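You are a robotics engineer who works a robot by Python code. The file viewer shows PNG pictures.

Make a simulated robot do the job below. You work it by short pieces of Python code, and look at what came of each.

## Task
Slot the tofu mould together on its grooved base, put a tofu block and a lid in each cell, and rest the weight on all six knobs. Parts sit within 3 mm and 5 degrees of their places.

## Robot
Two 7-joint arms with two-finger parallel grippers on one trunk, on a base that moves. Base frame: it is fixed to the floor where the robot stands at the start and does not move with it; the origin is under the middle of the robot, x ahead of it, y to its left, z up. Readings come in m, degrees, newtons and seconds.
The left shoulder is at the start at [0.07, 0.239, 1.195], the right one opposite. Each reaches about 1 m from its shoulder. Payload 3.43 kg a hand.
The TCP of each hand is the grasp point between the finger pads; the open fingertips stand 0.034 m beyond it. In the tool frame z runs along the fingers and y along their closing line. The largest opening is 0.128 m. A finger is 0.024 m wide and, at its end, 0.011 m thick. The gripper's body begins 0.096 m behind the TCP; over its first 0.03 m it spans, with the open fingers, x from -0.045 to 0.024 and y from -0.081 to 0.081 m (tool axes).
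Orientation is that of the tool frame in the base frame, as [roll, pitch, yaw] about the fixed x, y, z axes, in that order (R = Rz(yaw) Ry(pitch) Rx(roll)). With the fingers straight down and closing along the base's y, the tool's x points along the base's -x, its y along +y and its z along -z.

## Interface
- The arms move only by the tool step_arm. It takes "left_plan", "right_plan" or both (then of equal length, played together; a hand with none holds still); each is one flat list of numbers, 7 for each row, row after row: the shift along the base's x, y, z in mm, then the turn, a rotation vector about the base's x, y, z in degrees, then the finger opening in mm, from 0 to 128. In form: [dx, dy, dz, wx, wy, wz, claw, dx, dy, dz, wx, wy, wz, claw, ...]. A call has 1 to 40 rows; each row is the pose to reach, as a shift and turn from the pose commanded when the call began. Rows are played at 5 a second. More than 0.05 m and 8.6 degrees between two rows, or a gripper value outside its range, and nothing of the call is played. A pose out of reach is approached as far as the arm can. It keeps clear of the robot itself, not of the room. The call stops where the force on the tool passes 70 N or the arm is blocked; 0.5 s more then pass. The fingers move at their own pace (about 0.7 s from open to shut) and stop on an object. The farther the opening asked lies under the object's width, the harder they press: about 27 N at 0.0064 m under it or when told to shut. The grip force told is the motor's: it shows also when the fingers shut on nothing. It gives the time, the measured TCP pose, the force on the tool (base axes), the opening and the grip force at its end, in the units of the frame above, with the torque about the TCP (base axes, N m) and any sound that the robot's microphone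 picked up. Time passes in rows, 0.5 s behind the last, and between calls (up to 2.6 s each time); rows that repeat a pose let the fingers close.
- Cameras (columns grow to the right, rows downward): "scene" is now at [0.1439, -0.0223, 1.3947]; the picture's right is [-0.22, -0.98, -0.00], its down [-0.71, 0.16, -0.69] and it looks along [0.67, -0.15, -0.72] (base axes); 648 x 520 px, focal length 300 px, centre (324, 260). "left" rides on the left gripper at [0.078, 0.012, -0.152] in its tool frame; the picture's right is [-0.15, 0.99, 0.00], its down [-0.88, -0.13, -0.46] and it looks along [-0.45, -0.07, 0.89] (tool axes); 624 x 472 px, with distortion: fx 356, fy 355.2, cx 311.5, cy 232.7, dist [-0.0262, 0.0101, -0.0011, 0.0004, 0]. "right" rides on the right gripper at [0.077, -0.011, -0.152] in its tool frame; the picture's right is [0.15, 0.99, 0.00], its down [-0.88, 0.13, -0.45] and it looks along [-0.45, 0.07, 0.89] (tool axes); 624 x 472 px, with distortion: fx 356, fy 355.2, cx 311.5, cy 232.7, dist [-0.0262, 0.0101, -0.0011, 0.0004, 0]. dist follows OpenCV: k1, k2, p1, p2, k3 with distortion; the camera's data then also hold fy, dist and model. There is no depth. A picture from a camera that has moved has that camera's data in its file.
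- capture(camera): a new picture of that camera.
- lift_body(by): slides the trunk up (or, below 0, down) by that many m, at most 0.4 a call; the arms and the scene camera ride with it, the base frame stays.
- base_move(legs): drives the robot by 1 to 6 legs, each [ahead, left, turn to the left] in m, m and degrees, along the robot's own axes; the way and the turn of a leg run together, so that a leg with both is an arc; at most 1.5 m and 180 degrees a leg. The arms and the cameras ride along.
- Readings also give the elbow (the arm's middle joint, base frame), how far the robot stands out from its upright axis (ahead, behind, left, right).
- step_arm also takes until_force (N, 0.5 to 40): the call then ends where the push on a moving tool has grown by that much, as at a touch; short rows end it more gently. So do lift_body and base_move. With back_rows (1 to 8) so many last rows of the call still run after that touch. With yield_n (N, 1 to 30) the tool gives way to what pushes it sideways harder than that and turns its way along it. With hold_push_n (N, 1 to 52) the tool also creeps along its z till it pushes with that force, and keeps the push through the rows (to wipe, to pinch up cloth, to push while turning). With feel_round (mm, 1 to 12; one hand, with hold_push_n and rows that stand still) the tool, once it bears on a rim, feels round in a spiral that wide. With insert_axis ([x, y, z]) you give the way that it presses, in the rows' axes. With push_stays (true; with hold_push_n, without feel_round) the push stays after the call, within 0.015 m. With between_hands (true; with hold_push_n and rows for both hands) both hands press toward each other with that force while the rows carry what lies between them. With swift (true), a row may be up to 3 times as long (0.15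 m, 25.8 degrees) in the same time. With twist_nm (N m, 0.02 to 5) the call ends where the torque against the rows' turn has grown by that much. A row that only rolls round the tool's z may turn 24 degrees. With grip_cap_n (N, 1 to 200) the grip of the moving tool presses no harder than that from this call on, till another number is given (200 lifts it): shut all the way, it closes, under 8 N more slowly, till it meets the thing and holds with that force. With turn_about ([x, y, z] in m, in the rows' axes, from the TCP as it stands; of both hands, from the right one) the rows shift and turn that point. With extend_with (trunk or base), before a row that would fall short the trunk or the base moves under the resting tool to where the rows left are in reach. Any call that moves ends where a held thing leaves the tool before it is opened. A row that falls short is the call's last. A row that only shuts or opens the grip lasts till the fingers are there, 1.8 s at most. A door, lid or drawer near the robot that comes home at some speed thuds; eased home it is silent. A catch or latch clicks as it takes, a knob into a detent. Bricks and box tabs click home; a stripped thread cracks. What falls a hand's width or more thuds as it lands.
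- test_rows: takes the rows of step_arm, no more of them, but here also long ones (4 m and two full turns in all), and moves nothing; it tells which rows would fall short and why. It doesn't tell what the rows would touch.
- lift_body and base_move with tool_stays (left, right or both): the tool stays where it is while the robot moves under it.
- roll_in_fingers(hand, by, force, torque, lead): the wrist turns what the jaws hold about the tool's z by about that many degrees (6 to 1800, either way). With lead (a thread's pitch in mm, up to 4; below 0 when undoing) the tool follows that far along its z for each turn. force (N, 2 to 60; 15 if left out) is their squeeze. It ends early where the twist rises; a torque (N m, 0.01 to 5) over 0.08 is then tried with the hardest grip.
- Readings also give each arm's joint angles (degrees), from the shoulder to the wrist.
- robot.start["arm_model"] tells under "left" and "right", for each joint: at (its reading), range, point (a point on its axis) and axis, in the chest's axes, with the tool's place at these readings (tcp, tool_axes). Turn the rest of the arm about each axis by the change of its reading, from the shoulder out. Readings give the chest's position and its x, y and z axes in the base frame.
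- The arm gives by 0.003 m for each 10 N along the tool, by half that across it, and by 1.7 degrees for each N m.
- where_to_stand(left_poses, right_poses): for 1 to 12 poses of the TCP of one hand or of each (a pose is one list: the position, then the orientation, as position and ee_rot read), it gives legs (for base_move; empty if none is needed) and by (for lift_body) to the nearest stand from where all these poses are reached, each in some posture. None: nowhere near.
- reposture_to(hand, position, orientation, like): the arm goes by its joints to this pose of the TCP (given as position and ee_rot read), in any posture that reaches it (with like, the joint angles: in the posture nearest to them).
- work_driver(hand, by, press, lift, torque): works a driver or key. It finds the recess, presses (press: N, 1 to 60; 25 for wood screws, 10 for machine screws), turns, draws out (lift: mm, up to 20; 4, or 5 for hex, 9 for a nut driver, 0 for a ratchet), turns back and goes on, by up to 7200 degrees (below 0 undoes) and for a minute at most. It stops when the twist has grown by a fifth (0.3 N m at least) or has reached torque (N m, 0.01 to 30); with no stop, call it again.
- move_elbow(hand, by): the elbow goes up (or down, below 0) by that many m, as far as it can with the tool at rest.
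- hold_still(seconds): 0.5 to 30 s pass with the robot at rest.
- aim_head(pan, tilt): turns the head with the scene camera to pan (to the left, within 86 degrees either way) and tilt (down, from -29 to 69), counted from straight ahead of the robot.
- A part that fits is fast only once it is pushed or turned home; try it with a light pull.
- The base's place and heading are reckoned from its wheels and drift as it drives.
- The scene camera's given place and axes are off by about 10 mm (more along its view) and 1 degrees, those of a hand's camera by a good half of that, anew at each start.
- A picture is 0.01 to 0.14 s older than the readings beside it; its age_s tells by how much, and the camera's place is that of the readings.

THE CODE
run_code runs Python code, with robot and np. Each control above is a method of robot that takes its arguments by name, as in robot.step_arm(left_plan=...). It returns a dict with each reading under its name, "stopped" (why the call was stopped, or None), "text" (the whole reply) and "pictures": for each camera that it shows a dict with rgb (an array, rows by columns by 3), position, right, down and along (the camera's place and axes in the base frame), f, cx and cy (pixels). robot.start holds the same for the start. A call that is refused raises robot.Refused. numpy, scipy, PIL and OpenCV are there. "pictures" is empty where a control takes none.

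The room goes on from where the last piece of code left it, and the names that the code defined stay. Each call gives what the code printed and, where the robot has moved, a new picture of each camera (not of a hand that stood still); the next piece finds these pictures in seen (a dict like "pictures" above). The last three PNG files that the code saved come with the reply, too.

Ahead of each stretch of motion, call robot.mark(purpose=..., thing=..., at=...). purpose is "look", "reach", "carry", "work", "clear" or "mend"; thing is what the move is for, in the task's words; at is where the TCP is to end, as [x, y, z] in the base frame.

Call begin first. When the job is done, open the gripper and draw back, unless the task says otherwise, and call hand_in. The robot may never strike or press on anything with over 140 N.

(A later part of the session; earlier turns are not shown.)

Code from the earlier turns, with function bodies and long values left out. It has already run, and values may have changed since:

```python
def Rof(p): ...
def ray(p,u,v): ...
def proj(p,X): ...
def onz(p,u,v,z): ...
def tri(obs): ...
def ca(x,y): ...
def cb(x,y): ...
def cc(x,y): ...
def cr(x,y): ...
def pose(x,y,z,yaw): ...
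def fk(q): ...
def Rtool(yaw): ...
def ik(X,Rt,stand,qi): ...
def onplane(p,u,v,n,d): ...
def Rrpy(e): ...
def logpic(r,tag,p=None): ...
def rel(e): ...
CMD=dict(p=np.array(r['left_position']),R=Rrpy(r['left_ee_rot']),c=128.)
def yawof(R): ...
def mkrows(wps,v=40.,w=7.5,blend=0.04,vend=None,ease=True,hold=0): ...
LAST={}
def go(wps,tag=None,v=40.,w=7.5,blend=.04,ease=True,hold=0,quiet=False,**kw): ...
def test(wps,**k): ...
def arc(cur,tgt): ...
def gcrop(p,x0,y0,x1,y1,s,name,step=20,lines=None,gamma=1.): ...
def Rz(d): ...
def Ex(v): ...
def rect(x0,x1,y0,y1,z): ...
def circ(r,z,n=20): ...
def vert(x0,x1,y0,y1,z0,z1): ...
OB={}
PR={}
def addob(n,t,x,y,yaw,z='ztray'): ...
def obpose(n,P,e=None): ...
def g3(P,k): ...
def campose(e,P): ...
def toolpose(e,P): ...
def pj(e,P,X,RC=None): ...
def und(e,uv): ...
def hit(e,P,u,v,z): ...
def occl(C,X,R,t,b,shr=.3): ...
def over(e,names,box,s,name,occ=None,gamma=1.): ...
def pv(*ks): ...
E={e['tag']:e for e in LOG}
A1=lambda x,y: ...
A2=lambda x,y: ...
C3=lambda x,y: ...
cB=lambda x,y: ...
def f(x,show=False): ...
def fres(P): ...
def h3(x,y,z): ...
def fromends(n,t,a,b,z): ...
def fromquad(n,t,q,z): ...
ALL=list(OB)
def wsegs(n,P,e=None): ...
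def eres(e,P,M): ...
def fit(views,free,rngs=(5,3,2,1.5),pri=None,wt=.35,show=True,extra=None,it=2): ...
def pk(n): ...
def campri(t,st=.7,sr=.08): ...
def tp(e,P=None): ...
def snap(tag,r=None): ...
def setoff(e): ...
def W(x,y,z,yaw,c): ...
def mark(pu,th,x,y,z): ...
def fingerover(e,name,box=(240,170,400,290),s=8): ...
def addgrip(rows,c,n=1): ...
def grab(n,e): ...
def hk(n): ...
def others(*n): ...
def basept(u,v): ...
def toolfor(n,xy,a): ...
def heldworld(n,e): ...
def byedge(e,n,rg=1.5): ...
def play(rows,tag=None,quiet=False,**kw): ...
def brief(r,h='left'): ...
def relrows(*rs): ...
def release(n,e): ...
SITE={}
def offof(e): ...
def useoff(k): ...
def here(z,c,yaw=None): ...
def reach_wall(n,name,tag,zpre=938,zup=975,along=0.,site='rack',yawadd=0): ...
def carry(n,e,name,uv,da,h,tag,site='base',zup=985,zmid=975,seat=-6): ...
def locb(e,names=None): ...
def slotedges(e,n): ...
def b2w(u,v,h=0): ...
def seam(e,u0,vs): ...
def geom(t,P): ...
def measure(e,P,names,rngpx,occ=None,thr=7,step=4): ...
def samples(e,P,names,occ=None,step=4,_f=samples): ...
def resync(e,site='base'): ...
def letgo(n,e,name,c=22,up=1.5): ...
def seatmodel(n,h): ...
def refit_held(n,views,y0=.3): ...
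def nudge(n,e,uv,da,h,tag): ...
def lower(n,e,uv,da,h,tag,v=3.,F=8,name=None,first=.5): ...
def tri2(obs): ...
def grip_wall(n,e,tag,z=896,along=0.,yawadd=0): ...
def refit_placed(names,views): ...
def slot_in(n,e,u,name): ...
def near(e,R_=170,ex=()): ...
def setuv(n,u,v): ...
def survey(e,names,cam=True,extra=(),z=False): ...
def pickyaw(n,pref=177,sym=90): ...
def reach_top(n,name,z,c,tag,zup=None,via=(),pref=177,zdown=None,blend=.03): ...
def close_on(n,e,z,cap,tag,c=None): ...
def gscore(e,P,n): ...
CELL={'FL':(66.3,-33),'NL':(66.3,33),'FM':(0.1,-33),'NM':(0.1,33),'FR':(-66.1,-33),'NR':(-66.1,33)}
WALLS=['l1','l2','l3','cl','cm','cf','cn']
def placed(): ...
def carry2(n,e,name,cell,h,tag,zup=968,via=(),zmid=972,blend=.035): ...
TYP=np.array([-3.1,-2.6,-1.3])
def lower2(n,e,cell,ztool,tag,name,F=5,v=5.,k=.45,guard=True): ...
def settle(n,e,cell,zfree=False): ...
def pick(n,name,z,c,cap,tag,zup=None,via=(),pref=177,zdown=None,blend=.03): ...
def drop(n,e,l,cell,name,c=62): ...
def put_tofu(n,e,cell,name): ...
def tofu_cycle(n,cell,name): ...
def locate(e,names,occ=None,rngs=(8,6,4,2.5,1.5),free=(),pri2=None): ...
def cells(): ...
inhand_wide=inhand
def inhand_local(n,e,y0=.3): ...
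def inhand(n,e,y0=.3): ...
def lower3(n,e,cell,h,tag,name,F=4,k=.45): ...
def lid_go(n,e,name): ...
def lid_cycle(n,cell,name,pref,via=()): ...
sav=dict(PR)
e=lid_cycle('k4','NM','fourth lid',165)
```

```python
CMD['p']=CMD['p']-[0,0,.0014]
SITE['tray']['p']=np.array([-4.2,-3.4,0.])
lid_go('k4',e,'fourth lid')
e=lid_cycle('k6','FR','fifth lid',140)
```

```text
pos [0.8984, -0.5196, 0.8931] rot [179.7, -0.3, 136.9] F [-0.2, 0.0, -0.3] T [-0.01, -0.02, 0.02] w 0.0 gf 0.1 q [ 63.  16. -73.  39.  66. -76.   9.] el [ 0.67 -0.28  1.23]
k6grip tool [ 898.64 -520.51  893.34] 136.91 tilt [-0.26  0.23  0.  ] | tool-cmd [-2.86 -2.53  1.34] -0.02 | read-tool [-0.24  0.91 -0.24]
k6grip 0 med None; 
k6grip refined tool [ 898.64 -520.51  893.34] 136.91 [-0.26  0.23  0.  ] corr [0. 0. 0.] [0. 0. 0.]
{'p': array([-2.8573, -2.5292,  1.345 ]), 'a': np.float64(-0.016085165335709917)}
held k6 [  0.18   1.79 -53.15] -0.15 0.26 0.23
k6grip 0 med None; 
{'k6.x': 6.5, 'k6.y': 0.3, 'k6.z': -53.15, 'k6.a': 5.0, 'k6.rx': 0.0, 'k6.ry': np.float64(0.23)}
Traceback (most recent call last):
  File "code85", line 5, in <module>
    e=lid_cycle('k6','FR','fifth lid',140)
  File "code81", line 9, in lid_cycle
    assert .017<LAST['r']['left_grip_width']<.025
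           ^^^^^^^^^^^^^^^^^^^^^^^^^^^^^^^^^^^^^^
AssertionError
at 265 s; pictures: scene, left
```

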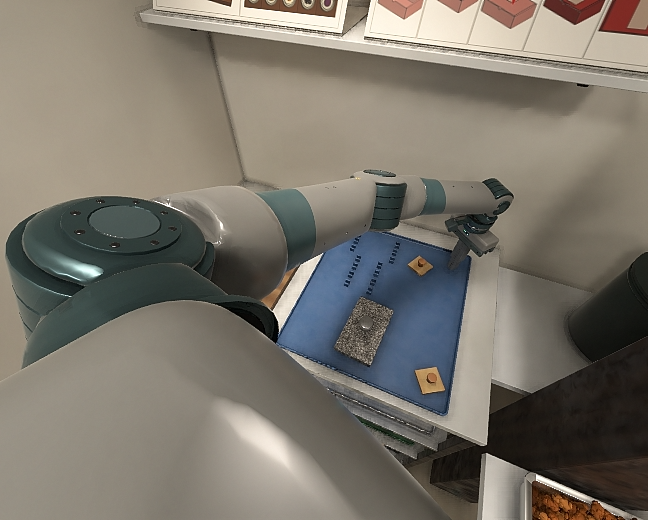

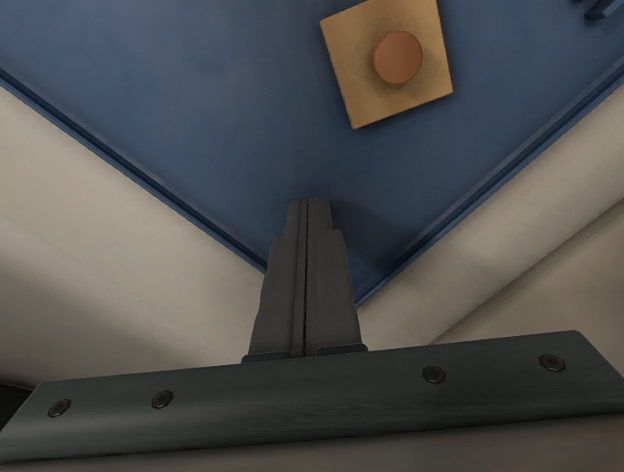

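```python
print(LAST['r']['text'])
e=E['k6grip'];OB['k6']['held']=False;OB['k6']['z']='ztray'
for k in ('k6.rx','k6.ry'):PR.pop(k)
X=np.array([hit(e,PR,u,v,PR['ztray']+PR['kT']) for u,v in [(320,22),(353,128),(453,93)]]);print(X,np.linalg.norm(np.diff(X,axis=0),axis=1),hit(e,PR,399,57,PR['ztray']+PR['kH']))
m=(X[0]+X[2])/2;d=X[0]-X[1];PR.update({'k6.x':m[0],'k6.y':m[1],'k6.a':np.degrees(np.arctan2(d[1],d[0]))})
fit([(e,['k6'],['k6'])],pk('k6'),rngs=(4,2,1.5));pv(*pk('k6'))
over(e,['k6'],(250,0,624,320),3,'a.png');gcrop(seen['scene'],390,215,510,305,9,'b.png')
```

```text
clock: 264.6
left_position: [0.8984, -0.5196, 0.8931]
left_ee_rot: [179.7, -0.3, 136.9]
left_contact_force: [-0.2, 0.0, -0.3]
left_mean force: [0.05, -0.2, 0.13]
left_torque: [-0.01, -0.02, 0.02]
left_grip_width: 0.0
left_grip_force: 0.1
left_joint angles: [63.1, 16.0, -73.3, 39.4, 66.5, -75.7, 9.2]
left_elbow: [0.6744, -0.2837, 1.2282]
right_position: [0.2583, -0.9302, 1.3684]
right_ee_rot: [179.9, -0.2, 150.3]
right_contact_force: [-0.2, -1.2, 0.1]
right_mean force: [-0.1, 0.02, 0.07]
right_torque: [0.03, -0.02, -0.01]
right_grip_width: 0.1281
right_grip_force: 0.1
right_joint angles: [-5.2, 115.7, 20.3, 121.7, -60.9, 87.9, -143.1]
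right_elbow: [-0.0843, -0.9415, 1.6025]
left joints allow a turn about the tool's z of: [180.0, -170.0]
trunk travel left (down, up): [-0.889, 0.051]
robot x, y, heading: [0.1222, -0.3444, -29.9]
stands out: [0.814, 0.299, 0.405, 0.71]
chest position: [0.1257, -0.347, 1.4091]
chest axes: [[0.8683, -0.496, -0.0037], [0.496, 0.8683, 0.0012], [0.0026, -0.0028, 1.0]]
head pan, tilt: [50.0, 52.0]
stops so far: 1
[[ 839.6233 -440.4983  849.0017]
 [ 885.9157 -467.8462  849.0017]
 [ 914.5733 -421.034   849.0017]] [53.7671 54.8876] [ 876.5872 -430.0156  870.2227]
k6grip 125 med 0.22; 
{'k6.x': 876.63, 'k6.y': -430.56, 'k6.a': 149.63}
at 265 s; pictures: a.png, b.png
```

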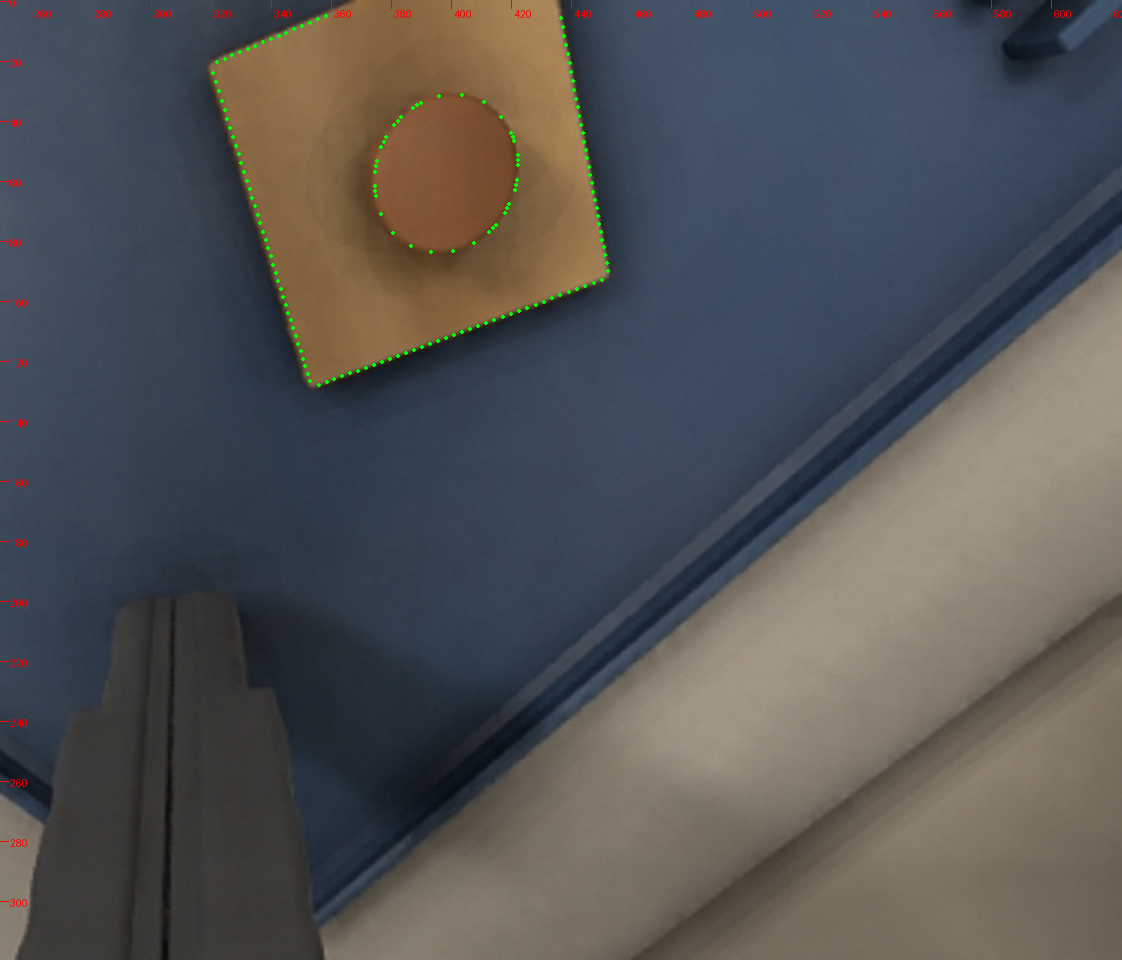

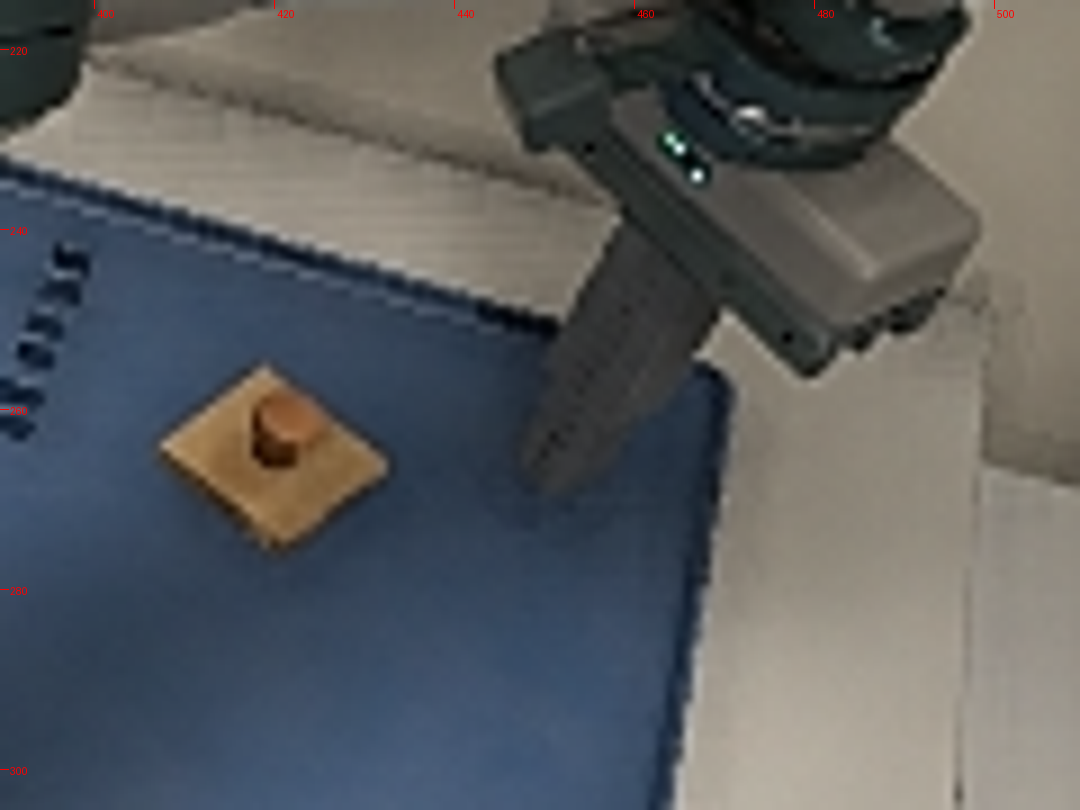

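```python
setoff(e);x,y,a=[PR[k] for k in pk('k6')];t,y0,_=tp(e)
mark('mend','fifth lid, which slid away on the tray',x,y,892)
go([W(t[0],t[1],930,y0,25),W(x,y,935,a,42),W(x,y,920,a,42)],blend=.025,v=30)
e=snap('k6pre');old=[PR[k] for k in pk('k6')]
fit([(e,['k6'],['k6'])],pk('k6'),rngs=(6,4,2,1.5));print(old);pv(*pk('k6'))
over(e,['k6'],(230,110,390,270),4,'a.png')
```

```text
pos [0.8755, -0.4302, 0.92] rot [180.0, 0.2, 149.3] F [-0.2, 0.0, -0.2] T [0.01, 0.03, 0.03] w 0.0419 gf 0.1 q [ 60.  33. -73.  67.  67. -80.  31.] el [ 0.69 -0.15  1.23]
k6pre tool [ 876.   -431.41  920.65] 149.25 tilt [-0.05 -0.19 -0.  ] | tool-cmd [-3.48 -3.38  1.99] -0.4 | read-tool [-0.5   1.21 -0.65]
k6pre 72 med 0.27; 
[876.6270077624852, -430.56024999143915, 149.6323815609691]
{'k6.x': 876.91, 'k6.y': -431.41, 'k6.a': 149.47}
at 268 s; pictures: scene, left, a.png
```

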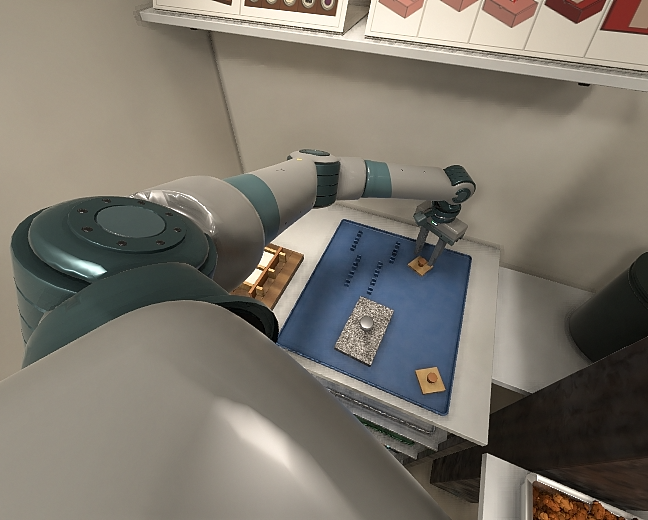

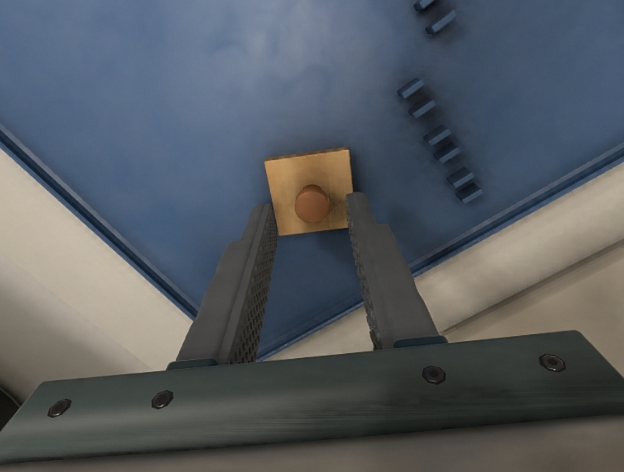

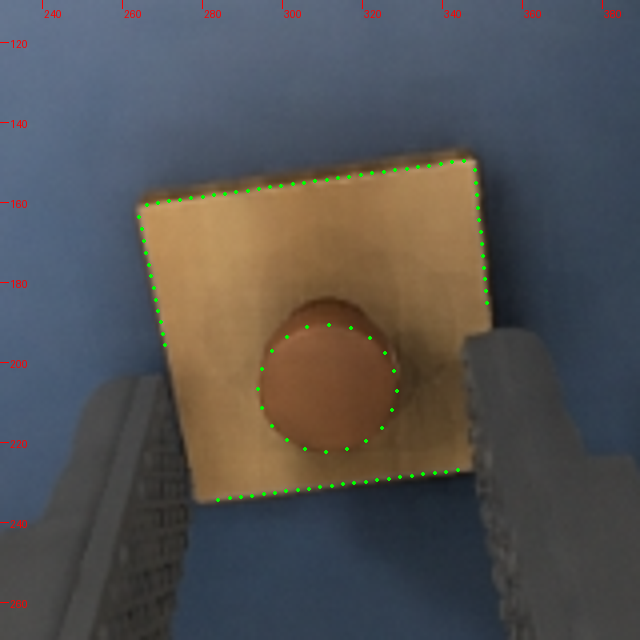

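```python
def lid_finish(n,e,cell,name,via=()):
    setoff(e);x,y,a=[PR[k] for k in pk(n)];mark('reach',name,x,y,892)
    r=play(addgrip(mkrows([W(x,y,892,a,40)],v=15,hold=1),0),grip_cap_n=12)
    assert .017<r['left_grip_width']<.025
    e=snap(n+'bgrip');nn=near(e,ex=[n])
    if nn: locate(e,nn)
    grab(n,e);inhand(n,e);inhand_wide(n,e)
    over(e,[n],(230,130,390,270),4,'a.png')
    e=carry2(n,e,name+', onto its block',cell,42,n+'over',zup=985,zmid=1000,blend=.03,via=via)
    e,l=lower3(n,e,cell,29.4,n+'in',name+', onto its block')
    over(e,ALL,(230,130,390,290),6,'b.png');return e
e=lid_finish('k6',e,'FR','fifth lid')
```

```text
pos [0.8772, -0.4292, 0.8907] rot [179.9, 0.0, 149.7] F [0.2, 0.6, -0.1] T [0.03, -0.03, 0.0] w 0.0207 gf 10.8 q [ 59.  32. -74.  63.  67. -77.  30.] el [ 0.69 -0.16  1.22]
k6bgrip tool [ 876.87 -430.91  890.65] 149.57 tilt [-0.08  0.1   0.  ] | tool-cmd [-3.52 -2.89  0.65] -0.3 | read-tool [0.33 1.71 0.05]
held k6 [ -0.37   0.47 -50.46] -0.1 0.08 0.1
k6bgrip 57 med 0.2; 
{'k6.x': -0.09, 'k6.y': 0.27, 'k6.z': -50.05, 'k6.a': 0.04, 'k6.rx': 0.0, 'k6.ry': np.float64(0.1)}
k6bgrip 59 med 0.17; 
{'k6.x': -0.0, 'k6.y': 0.26, 'k6.z': -49.7, 'k6.a': 0.02, 'k6.rx': 0.0, 'k6.ry': np.float64(0.1)}
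pos [0.7047, 0.0203, 0.9529] rot [179.8, 0.1, 176.7] F [0.1, -0.7, 0.2] T [-0.02, -0.03, -0.02] w 0.0207 gf 10.5 q [ 36.  94. -77. 111.  76. -50.  49.] el [0.52 0.2  1.41]
k6over tool [704.76  20.26 952.12] 176.71 tilt [-0.04 -0.09 -0.  ] | tool-cmd [-1.5   0.16  1.25] -0.38 | read-tool [-0.06  0.04  0.78]
k6over 1085 med 0.13; 
k6over refined tool [703.02  18.96 951.26] 176.65 [-0.15 -0.12 -0.  ] corr [-1.82 -1.5  -0.88] [ 0.11 -0.04 -0.05]
k6over 53 med 0.13; 
{'k6.x': -0.02, 'k6.y': 0.25, 'k6.z': -49.7, 'k6.a': 0.07, 'k6.rx': 0.0, 'k6.ry': np.float64(0.1)}
k6 in base frame u,v,h [-65.16 -33.27  42.59] yaw 89.81 pitch 0.22 roll -0.15
cell (-66.67, -33.16) {'p': array([-3.2483, -1.1321,  0.3882]), 'a': np.float64(-0.4344453896878804)}
pos [0.7042, 0.0175, 0.9397] rot [179.8, 0.0, 177.2] F [-0.5, -0.3, 1.7] T [0.04, -0.01, 0.04] w 0.0207 gf 10.6 q [ 35.  93. -78. 110.  75. -50.  50.] el [0.52 0.2  1.4 ]
k6in tool [703.04  16.98 939.61] 177.24 tilt [-0.11 -0.03 -0.  ] | tool-cmd [-3.34 -2.55  1.72] -0.03 | read-tool [1.16 0.52 0.09]
k6in 1087 med 0.15; 
k6in refined tool [702.39  16.28 938.88] 177.15 [-0.14 -0.05 -0.  ] corr [-0.69 -0.62 -0.76] [ 0.02 -0.03 -0.1 ]
k6in 55 med 0.15; 
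{'k6.x': -0.02, 'k6.y': 0.27, 'k6.z': -49.7, 'k6.a': -0.0, 'k6.rx': 0.0, 'k6.ry': np.float64(0.1)}
k6 in base frame u,v,h [-67.91 -32.72  30.21] yaw 90.23 pitch 0.15 roll -0.14
cell (-66.67, -33.16) {'p': array([-3.9917, -3.2512,  0.9852]), 'a': np.float64(-0.12902174115055232)}
at 278 s; pictures: scene, left, a.png, b.png
```

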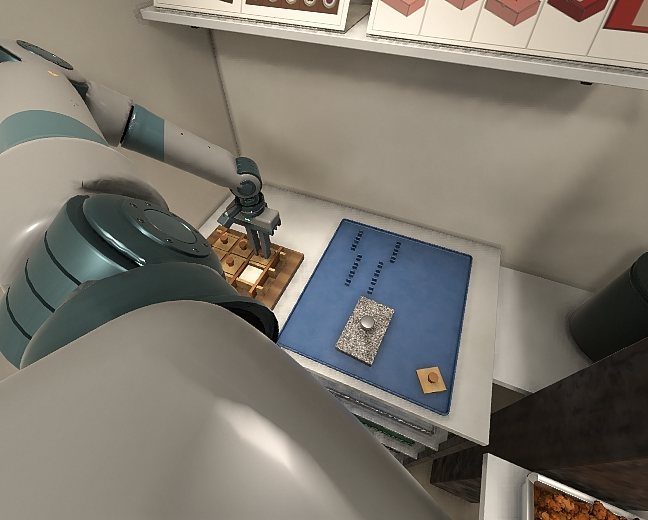

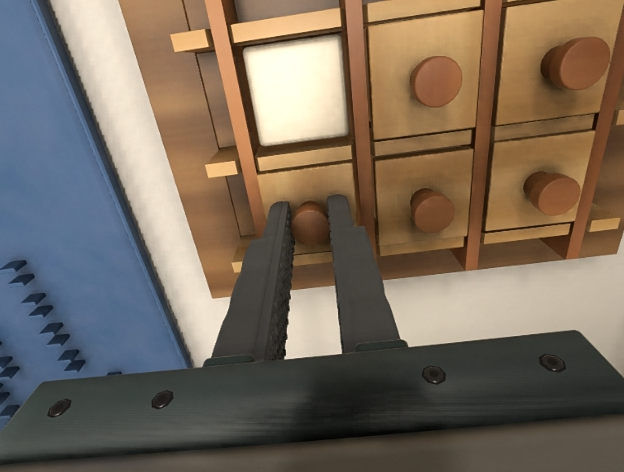

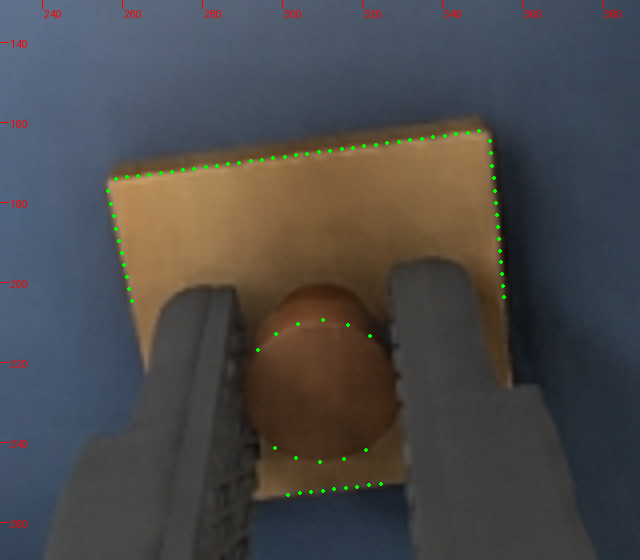

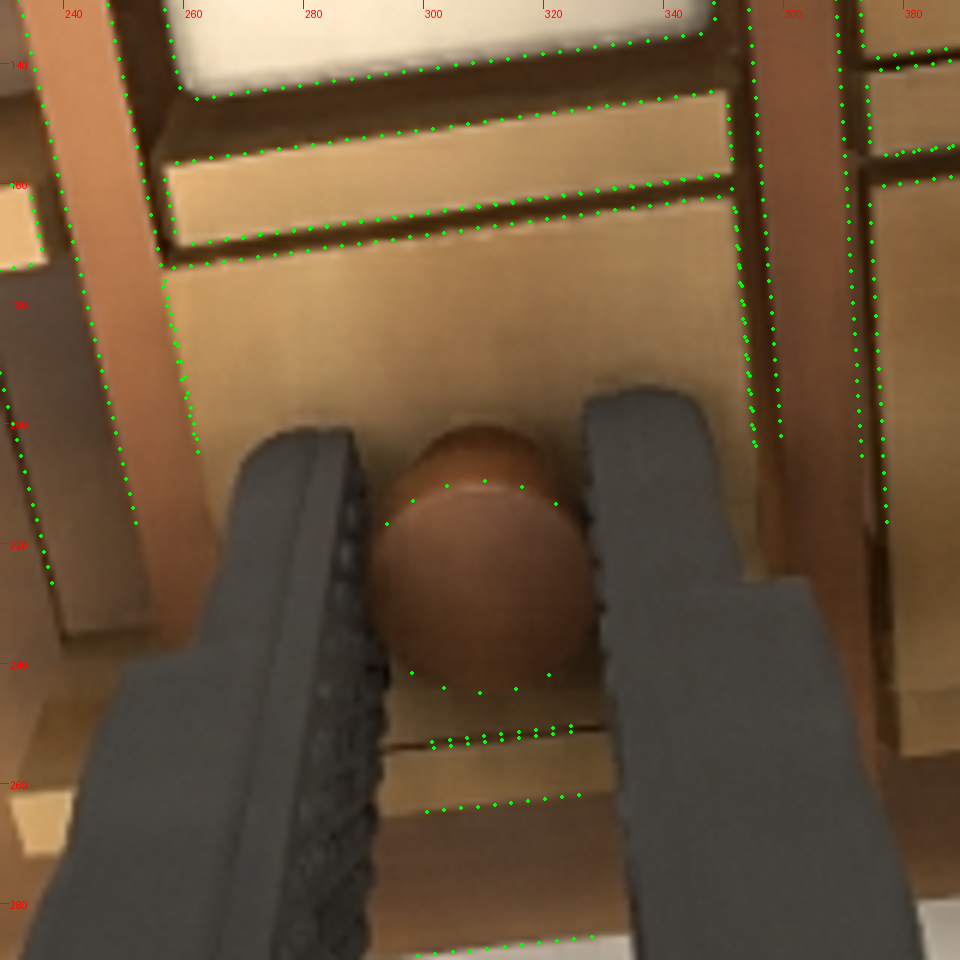

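```python
d=Rz(PR['base.a'])@[1.2,-.2,0];release('k6',e);PR['k6.z']=PR['zb']+29.6;PR['k6.x']+=d[0];PR['k6.y']+=d[1];t=tp(e)[0];mark('clear','fifth lid',t[0],t[1],985)
play(relrows((d[0],d[1],.7,0),(d[0],d[1],.7,0),(d[0],d[1],.7,40)),quiet=True)
SITE['tray']['p']=np.array([-5.8,-4.4,.5])
e=reach_top('k3','sixth lid',920.,42,'k3pre',zup=990,zdown=975,pref=210)
over(e,['k3'],(230,110,390,270),4,'a.png')
```

```text
pos [0.5414, -0.5078, 0.9191] rot [179.9, -0.1, -150.4] F [-0.7, 0.6, 0.6] T [0.0, -0.02, -0.01] w 0.0416 gf 0.0 q [ 46.  25. -78. 113.  51. -97. 140.] el [ 0.63 -0.18  1.13]
k3pre tool [ 540.43 -508.71  918.66] -150.43 tilt [-0.18  0.    0.  ] | tool-cmd [-1.57 -3.55 -0.84] -0.24 | read-tool [0.97 0.91 0.44]
k3pre 51 med 0.41; 
k3pre refined tool [ 538.02 -509.38  917.42] -150.41 [-0.18  0.06  0.  ] corr [-2.27 -0.63 -1.16] [-0.03  0.05  0.02]
part in tool frame [  1.   -1.1 -77.2] -0.4 {'p': array([-3.976 , -4.2209, -2.0783]), 'a': np.float64(-0.21611544617283585)}
at 284 s; pictures: scene, left, a.png
```

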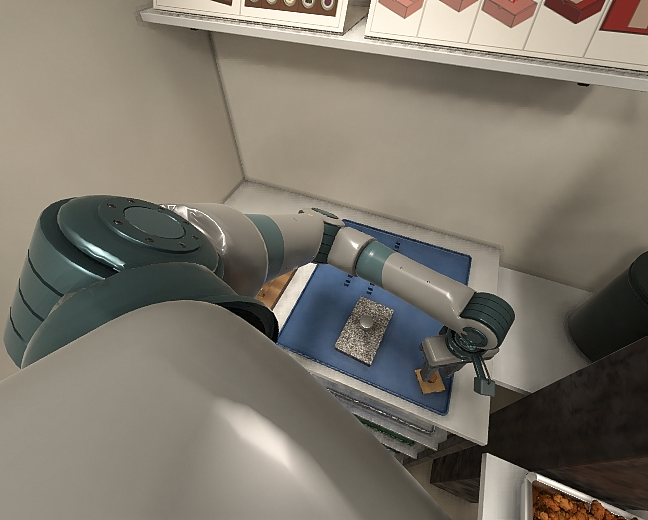

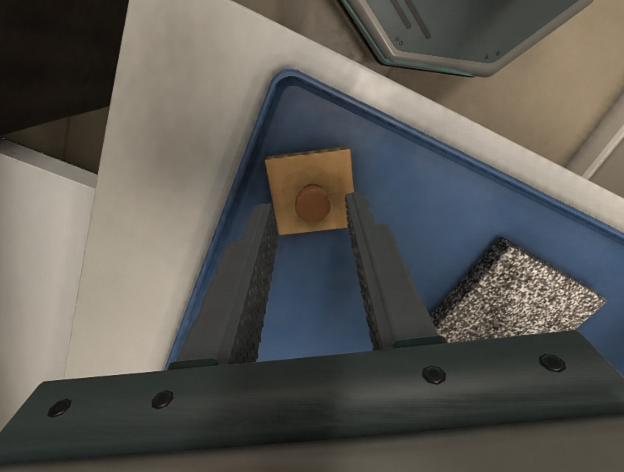

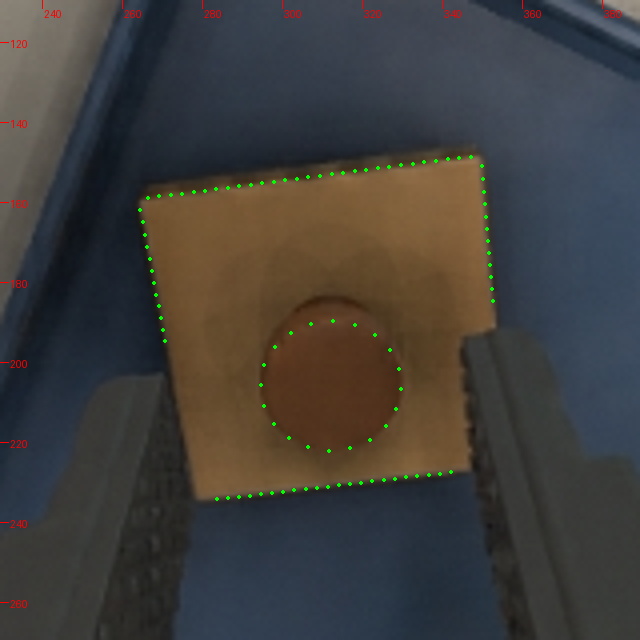

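```python
TYP[:]=[-4.0,-2.9,0.]
CELL['NR']=(-66.4,32.9)
e=lid_finish('k3',e,'NR','sixth lid')
```

```text
pos [0.5376, -0.5048, 0.8944] rot [179.8, 0.1, -150.7] F [0.0, -0.3, 0.0] T [-0.03, 0.03, -0.03] w 0.0209 gf 10.4 q [ 45.  25. -79. 111.  49. -94. 139.] el [ 0.63 -0.18  1.13]
k3bgrip tool [ 538.24 -507.35  895.9 ] -150.79 tilt [-0.33 -0.05 -0.  ] | tool-cmd [-2.15 -2.79  1.83] -0.23 | read-tool [-0.64  2.55 -1.5 ]
k3bgrip 41 med 0.48; 
k3bgrip refined tool [ 535.46 -507.86  894.56] -150.75 [-0.33  0.    0.  ] corr [-2.63 -0.49 -1.27] [-0.02  0.05  0.04]
held k3 [ -0.38   1.59 -54.36] -0.02 0.33 0.0
k3bgrip 54 med 0.29; 
{'k3.x': 0.41, 'k3.y': 0.23, 'k3.z': -53.8, 'k3.a': -0.15, 'k3.rx': 0.0, 'k3.ry': np.float64(0.0)}
k3bgrip 54 med 0.24; 
{'k3.x': 0.54, 'k3.y': 0.26, 'k3.z': -53.32, 'k3.a': -0.17, 'k3.rx': 0.0, 'k3.ry': np.float64(0.0)}
pos [0.6372, 0.024, 0.9568] rot [179.6, 0.1, 177.0] F [-0.1, 0.3, -0.5] T [0.02, -0.01, 0.0] w 0.0209 gf 10.4 q [ 35.  99. -84. 121.  66. -45.  59.] el [0.5  0.21 1.44]
k3over tool [636.74  22.23 955.55] 177.07 tilt [-0.26 -0.15 -0.  ] | tool-cmd [-4.12 -1.66  1.06] -0.21 | read-tool [0.46 1.77 1.25]
k3over 1016 med 0.12; 
k3over refined tool [635.88  22.93 955.2 ] 177.09 [-0.35 -0.23 -0.  ] corr [-1.1   0.46 -0.46] [ 0.08 -0.09  0.02]
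k3over 56 med 0.16; 
{'k3.x': 0.71, 'k3.y': 0.25, 'k3.z': -53.32, 'k3.a': -0.11, 'k3.rx': 0.0, 'k3.ry': np.float64(0.0)}
k3 in base frame u,v,h [-64.62  34.61  42.91] yaw 90.07 pitch 0.24 roll -0.35
cell (-66.4, 32.9) {'p': array([-4.9721, -0.9588,  0.7131]), 'a': np.float64(-0.19337463004836764)}
pos [0.6401, 0.0223, 0.9441] rot [179.6, 0.2, 177.2] F [-1.1, -0.1, 0.8] T [0.01, 0.02, -0.01] w 0.0209 gf 10.7 q [ 34.  97. -85. 119.  66. -44.  60.] el [0.5  0.21 1.43]
k3in tool [638.78  20.88 943.72] 177.13 tilt [-0.26 -0.27 -0.  ] | tool-cmd [-3.38 -2.53  2.35] -0.08 | read-tool [1.32 1.42 0.38]
k3in 1018 med 0.12; 
k3in refined tool [638.35  21.18 943.08] 177.1 [-0.32 -0.25 -0.  ] corr [-0.38  0.17 -0.6 ] [ 0.07  0.02 -0.03]
k3in 54 med 0.11; 
{'k3.x': 0.69, 'k3.y': 0.33, 'k3.z': -53.32, 'k3.a': -0.09, 'k3.rx': 0.0, 'k3.ry': np.float64(0.0)}
k3 in base frame u,v,h [-66.34  32.01  30.78] yaw 90.1 pitch 0.26 roll -0.32
cell (-66.4, 32.9) {'p': array([-3.8108, -2.2253,  1.7055]), 'a': np.float64(-0.11084392208371696)}
at 294 s; pictures: scene, left, a.png, b.png
```

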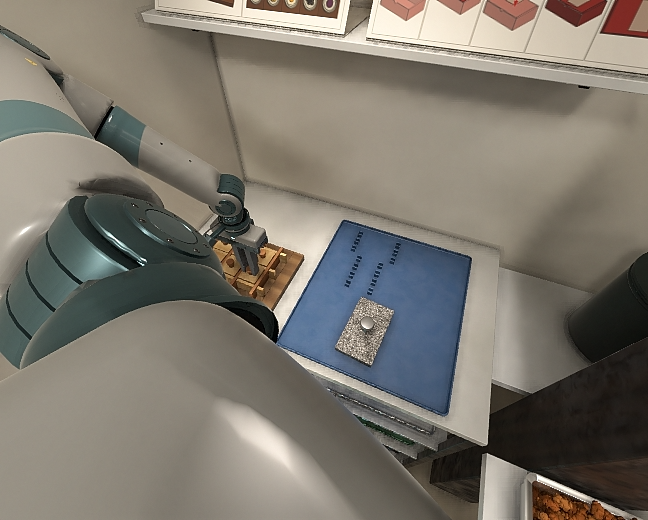

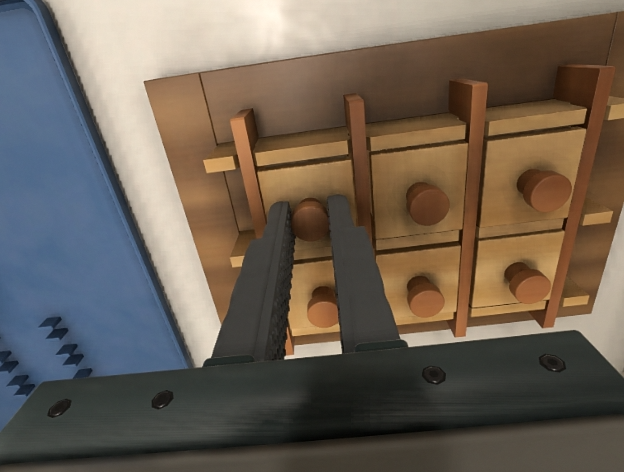

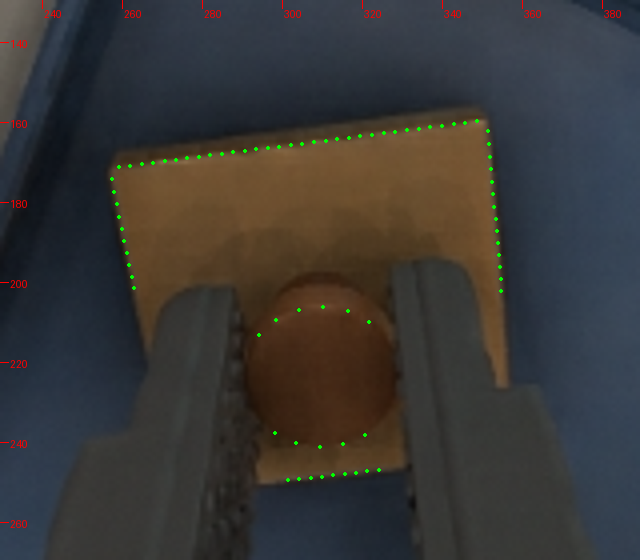

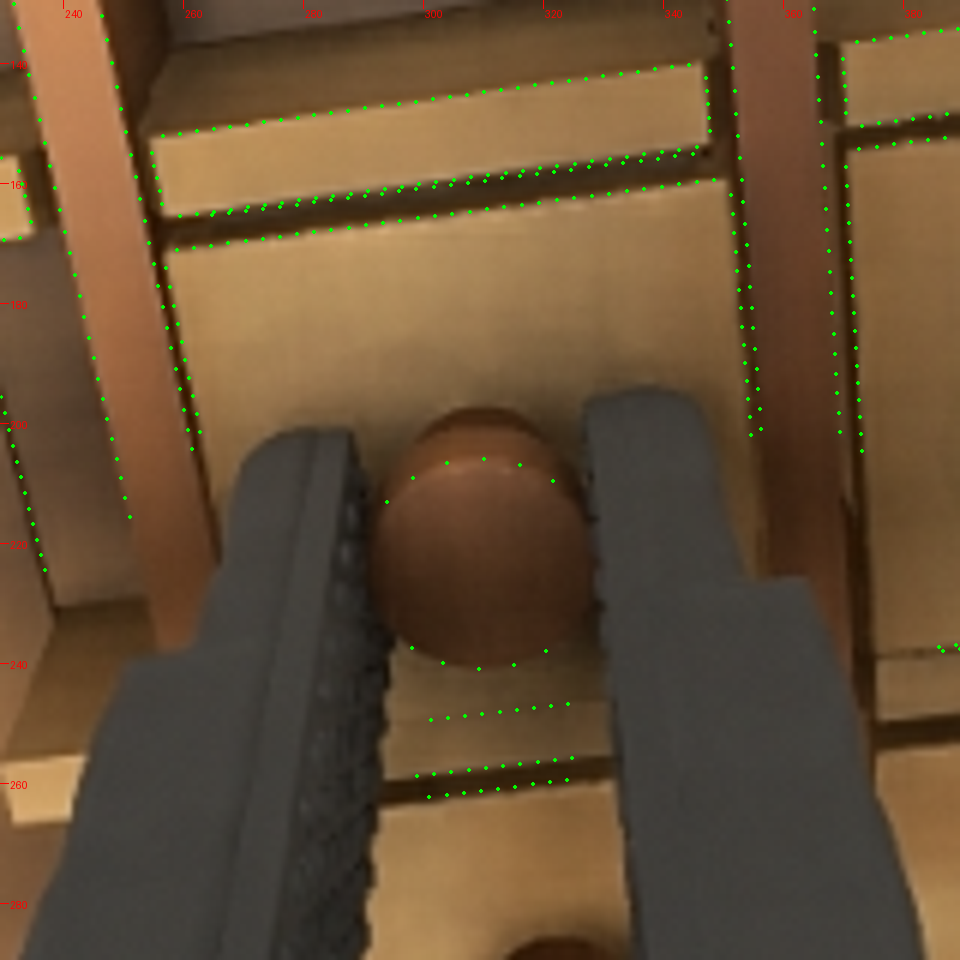

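```python
lid_go('k3',e,'sixth lid')
go([here(1000,52)],v=35)
e=snap('lids');survey(e,WALLS,z=True)
LIDS=dict(k1='FL',k2='NL',k5='FM',k4='NM',k6='FR',k3='NR')
for n in LIDS:
    ks=pk(n)+[n+'.z'];fit([(e,[n],WALLS+list(LIDS))],ks,rngs=(2,1.5),pri={k:(PR[k],1.5) for k in ks},show=False);print(LIDS[n],end=' ');heldworld(n,e)
over(e,WALLS+list(LIDS)+['base'],(160,40,624,340),3,'a.png')
```

```text
pos [0.6382, 0.0213, 1.0024] rot [179.7, 0.0, 177.1] F [1.2, 0.0, -1.3] T [0.0, -0.01, -0.02] w 0.052 gf 0.1 q [ 36. 103. -80. 124.  72. -49.  56.] el [0.48 0.21 1.47]
lids tool [ 638.53   21.52 1002.21] 177.01 tilt [-0.4   0.01  0.  ] | tool-cmd [-3.63 -1.89  2.21] -0.2 | read-tool [-0.33 -0.22  0.19]
lids 311 med 0.1; 
corr [-1.2548 -1.5711 -0.543 ] [-0.0482 -0.0189  0.0522]
l1 in base frame u,v,h [-0.75 65.92 -6.55] yaw 0.17 pitch -0.0 roll -0.0
l2 in base frame u,v,h [-0.84 -0.07 -6.44] yaw 0.17 pitch 0.06 roll -0.0
l3 in base frame u,v,h [ -0.79 -66.4   -6.58] yaw 0.09 pitch 0.0 roll 0.0
cl in base frame u,v,h [98.04  0.8   0.33] yaw 89.75 pitch 0.0 roll 0.0
cm in base frame u,v,h [32.41  0.98  0.04] yaw 89.99 pitch 0.0 roll 0.0
cf in base frame u,v,h [-33.66  -0.47  -0.83] yaw 89.91 pitch 0.0 roll 0.0
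cn in base frame u,v,h [-99.63  -0.25  -0.07] yaw 89.94 pitch 0.0 roll 0.0
FL k1 in base frame u,v,h [ 65.13 -32.2   29.34] yaw 89.78 pitch 0.0 roll 0.0
NL k2 in base frame u,v,h [65.09 32.36 29.25] yaw 89.96 pitch 0.0 roll 0.0
FM k5 in base frame u,v,h [ -0.8  -33.81  29.64] yaw 90.17 pitch 0.0 roll 0.0
NM k4 in base frame u,v,h [-0.38 32.7  28.86] yaw 89.98 pitch 0.0 roll 0.0
FR k6 in base frame u,v,h [-66.22 -33.41  29.82] yaw 90.18 pitch 0.0 roll 0.0
NR k3 in base frame u,v,h [-66.51  32.1   28.73] yaw 90.01 pitch 0.0 roll 0.0
at 296 s; pictures: scene, left, a.png
```

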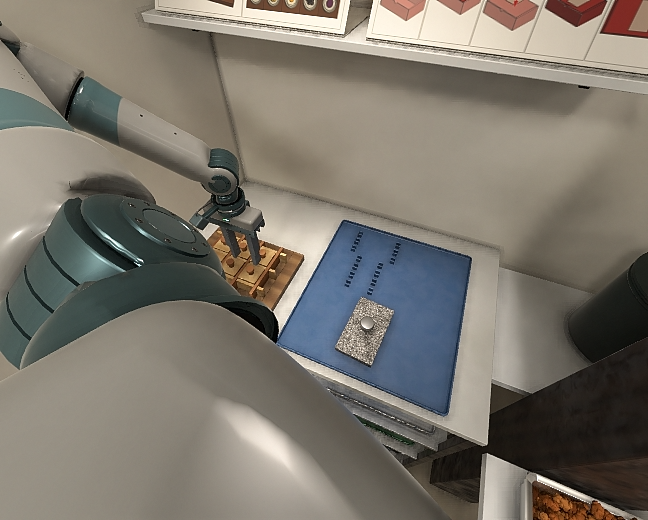

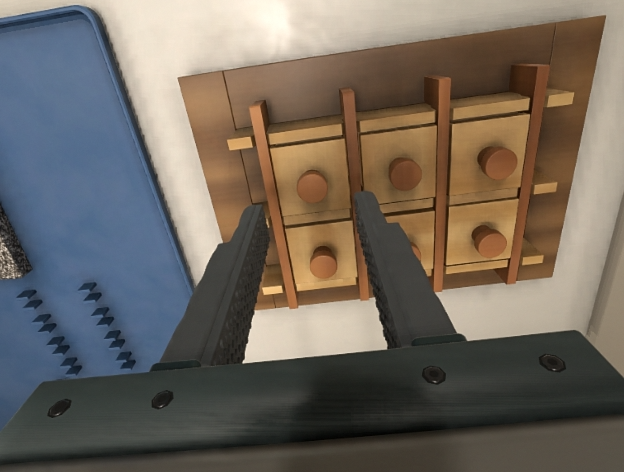

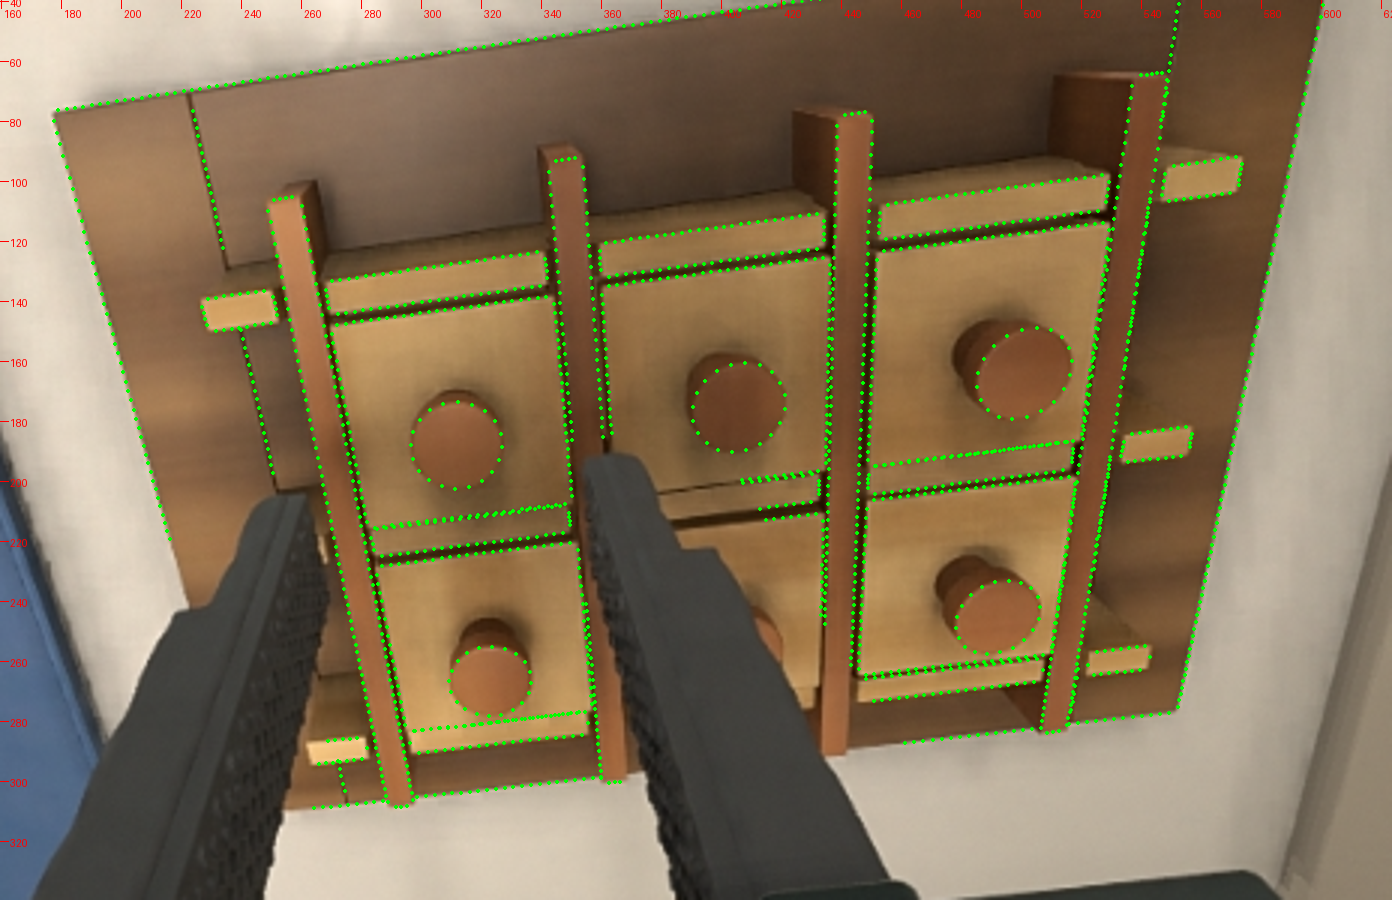

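```python
from PIL import Image
p=robot.capture(camera='scene')['pictures']['scene'];Image.fromarray(p['rgb']).resize((1296,1040),Image.LANCZOS).save('a.png')
useoff('tray')
wps=[W(630,-60,1005,160,54),W(607.4,-290,1000,88,56),W(607.4,-328.8,975,82.9,56),W(607.4,-328.8,945,82.9,56)]
test(wps)
print([ (k,round(v,2)) for k,v in PR.items() if k[0] in 'wW'])
```

```text
every row is in reach
[('wL', 169.28), ('wW', 99.68), ('wT', 17.05), ('wR', 17.2), ('wH', 51.89), ('w.x', 607.4), ('w.y', -328.75), ('w.a', -7.11)]
at 296 s; pictures: scene, a.png
```

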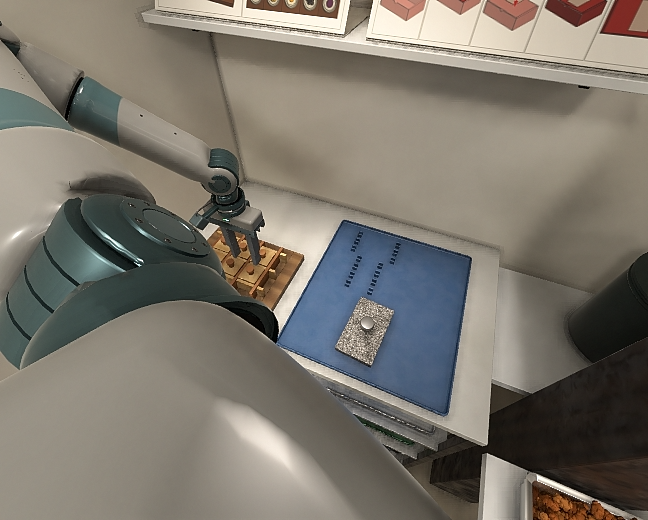

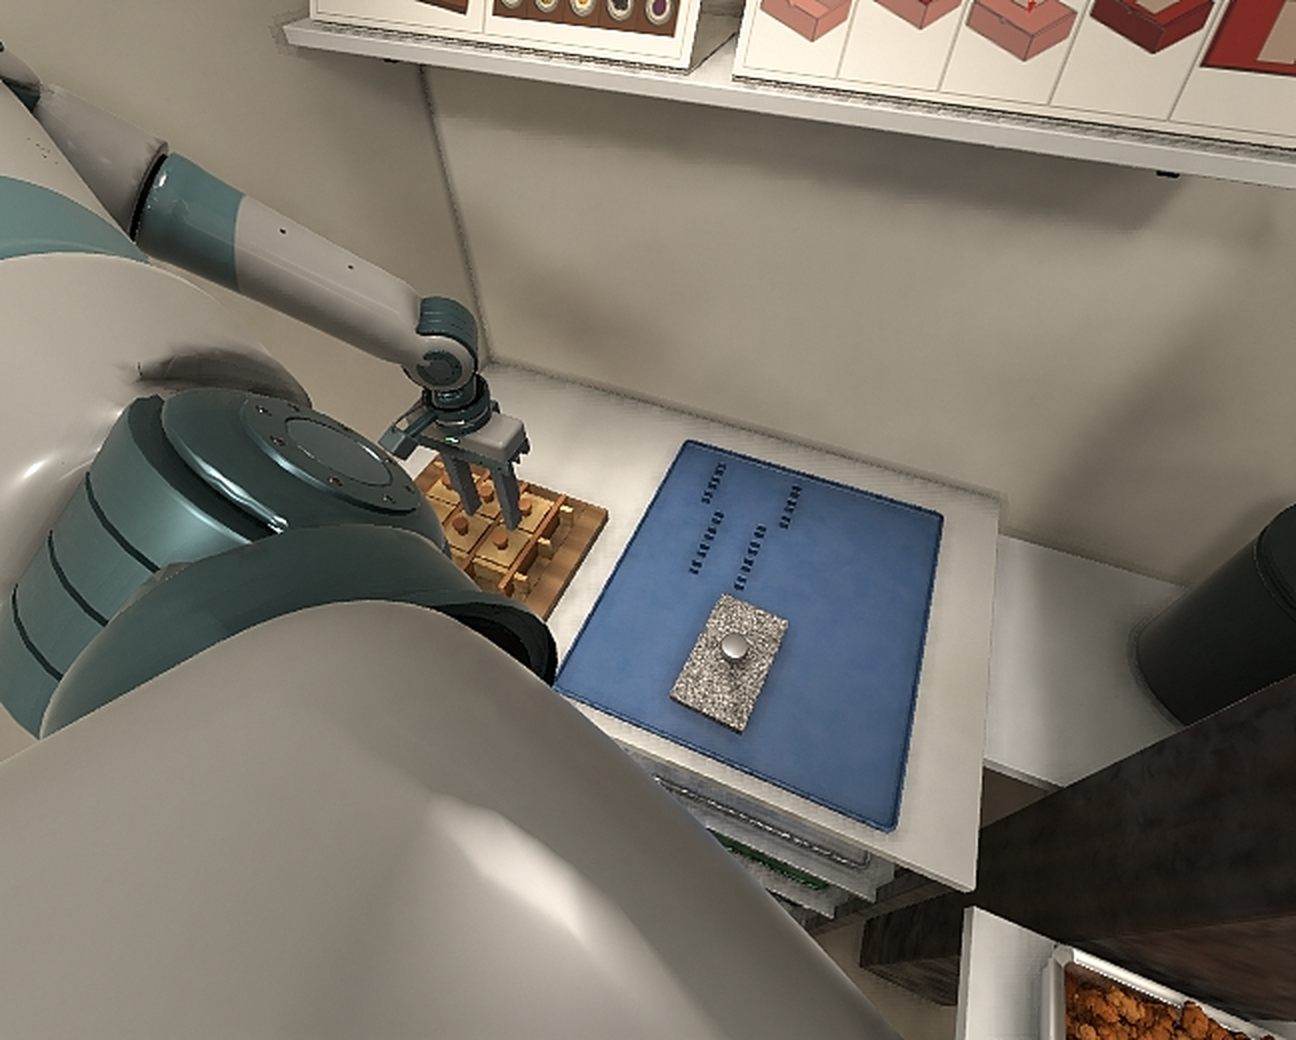

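```python
mark('reach','weight',607.4,-328.8,945)
r=go(wps,blend=.05)
e=snap('wpre')
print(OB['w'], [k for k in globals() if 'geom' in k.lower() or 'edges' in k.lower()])
over(e,['w'],(0,0,624,472),2,'a.png',occ=ALL)
```

```text
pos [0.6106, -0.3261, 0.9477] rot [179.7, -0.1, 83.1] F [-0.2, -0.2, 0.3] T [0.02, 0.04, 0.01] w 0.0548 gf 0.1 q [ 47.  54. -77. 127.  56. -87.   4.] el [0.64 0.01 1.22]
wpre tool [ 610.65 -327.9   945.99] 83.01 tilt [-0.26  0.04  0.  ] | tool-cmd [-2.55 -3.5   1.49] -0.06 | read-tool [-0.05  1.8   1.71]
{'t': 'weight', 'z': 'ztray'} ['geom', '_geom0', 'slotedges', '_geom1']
at 300 s; pictures: scene, left, a.png
```

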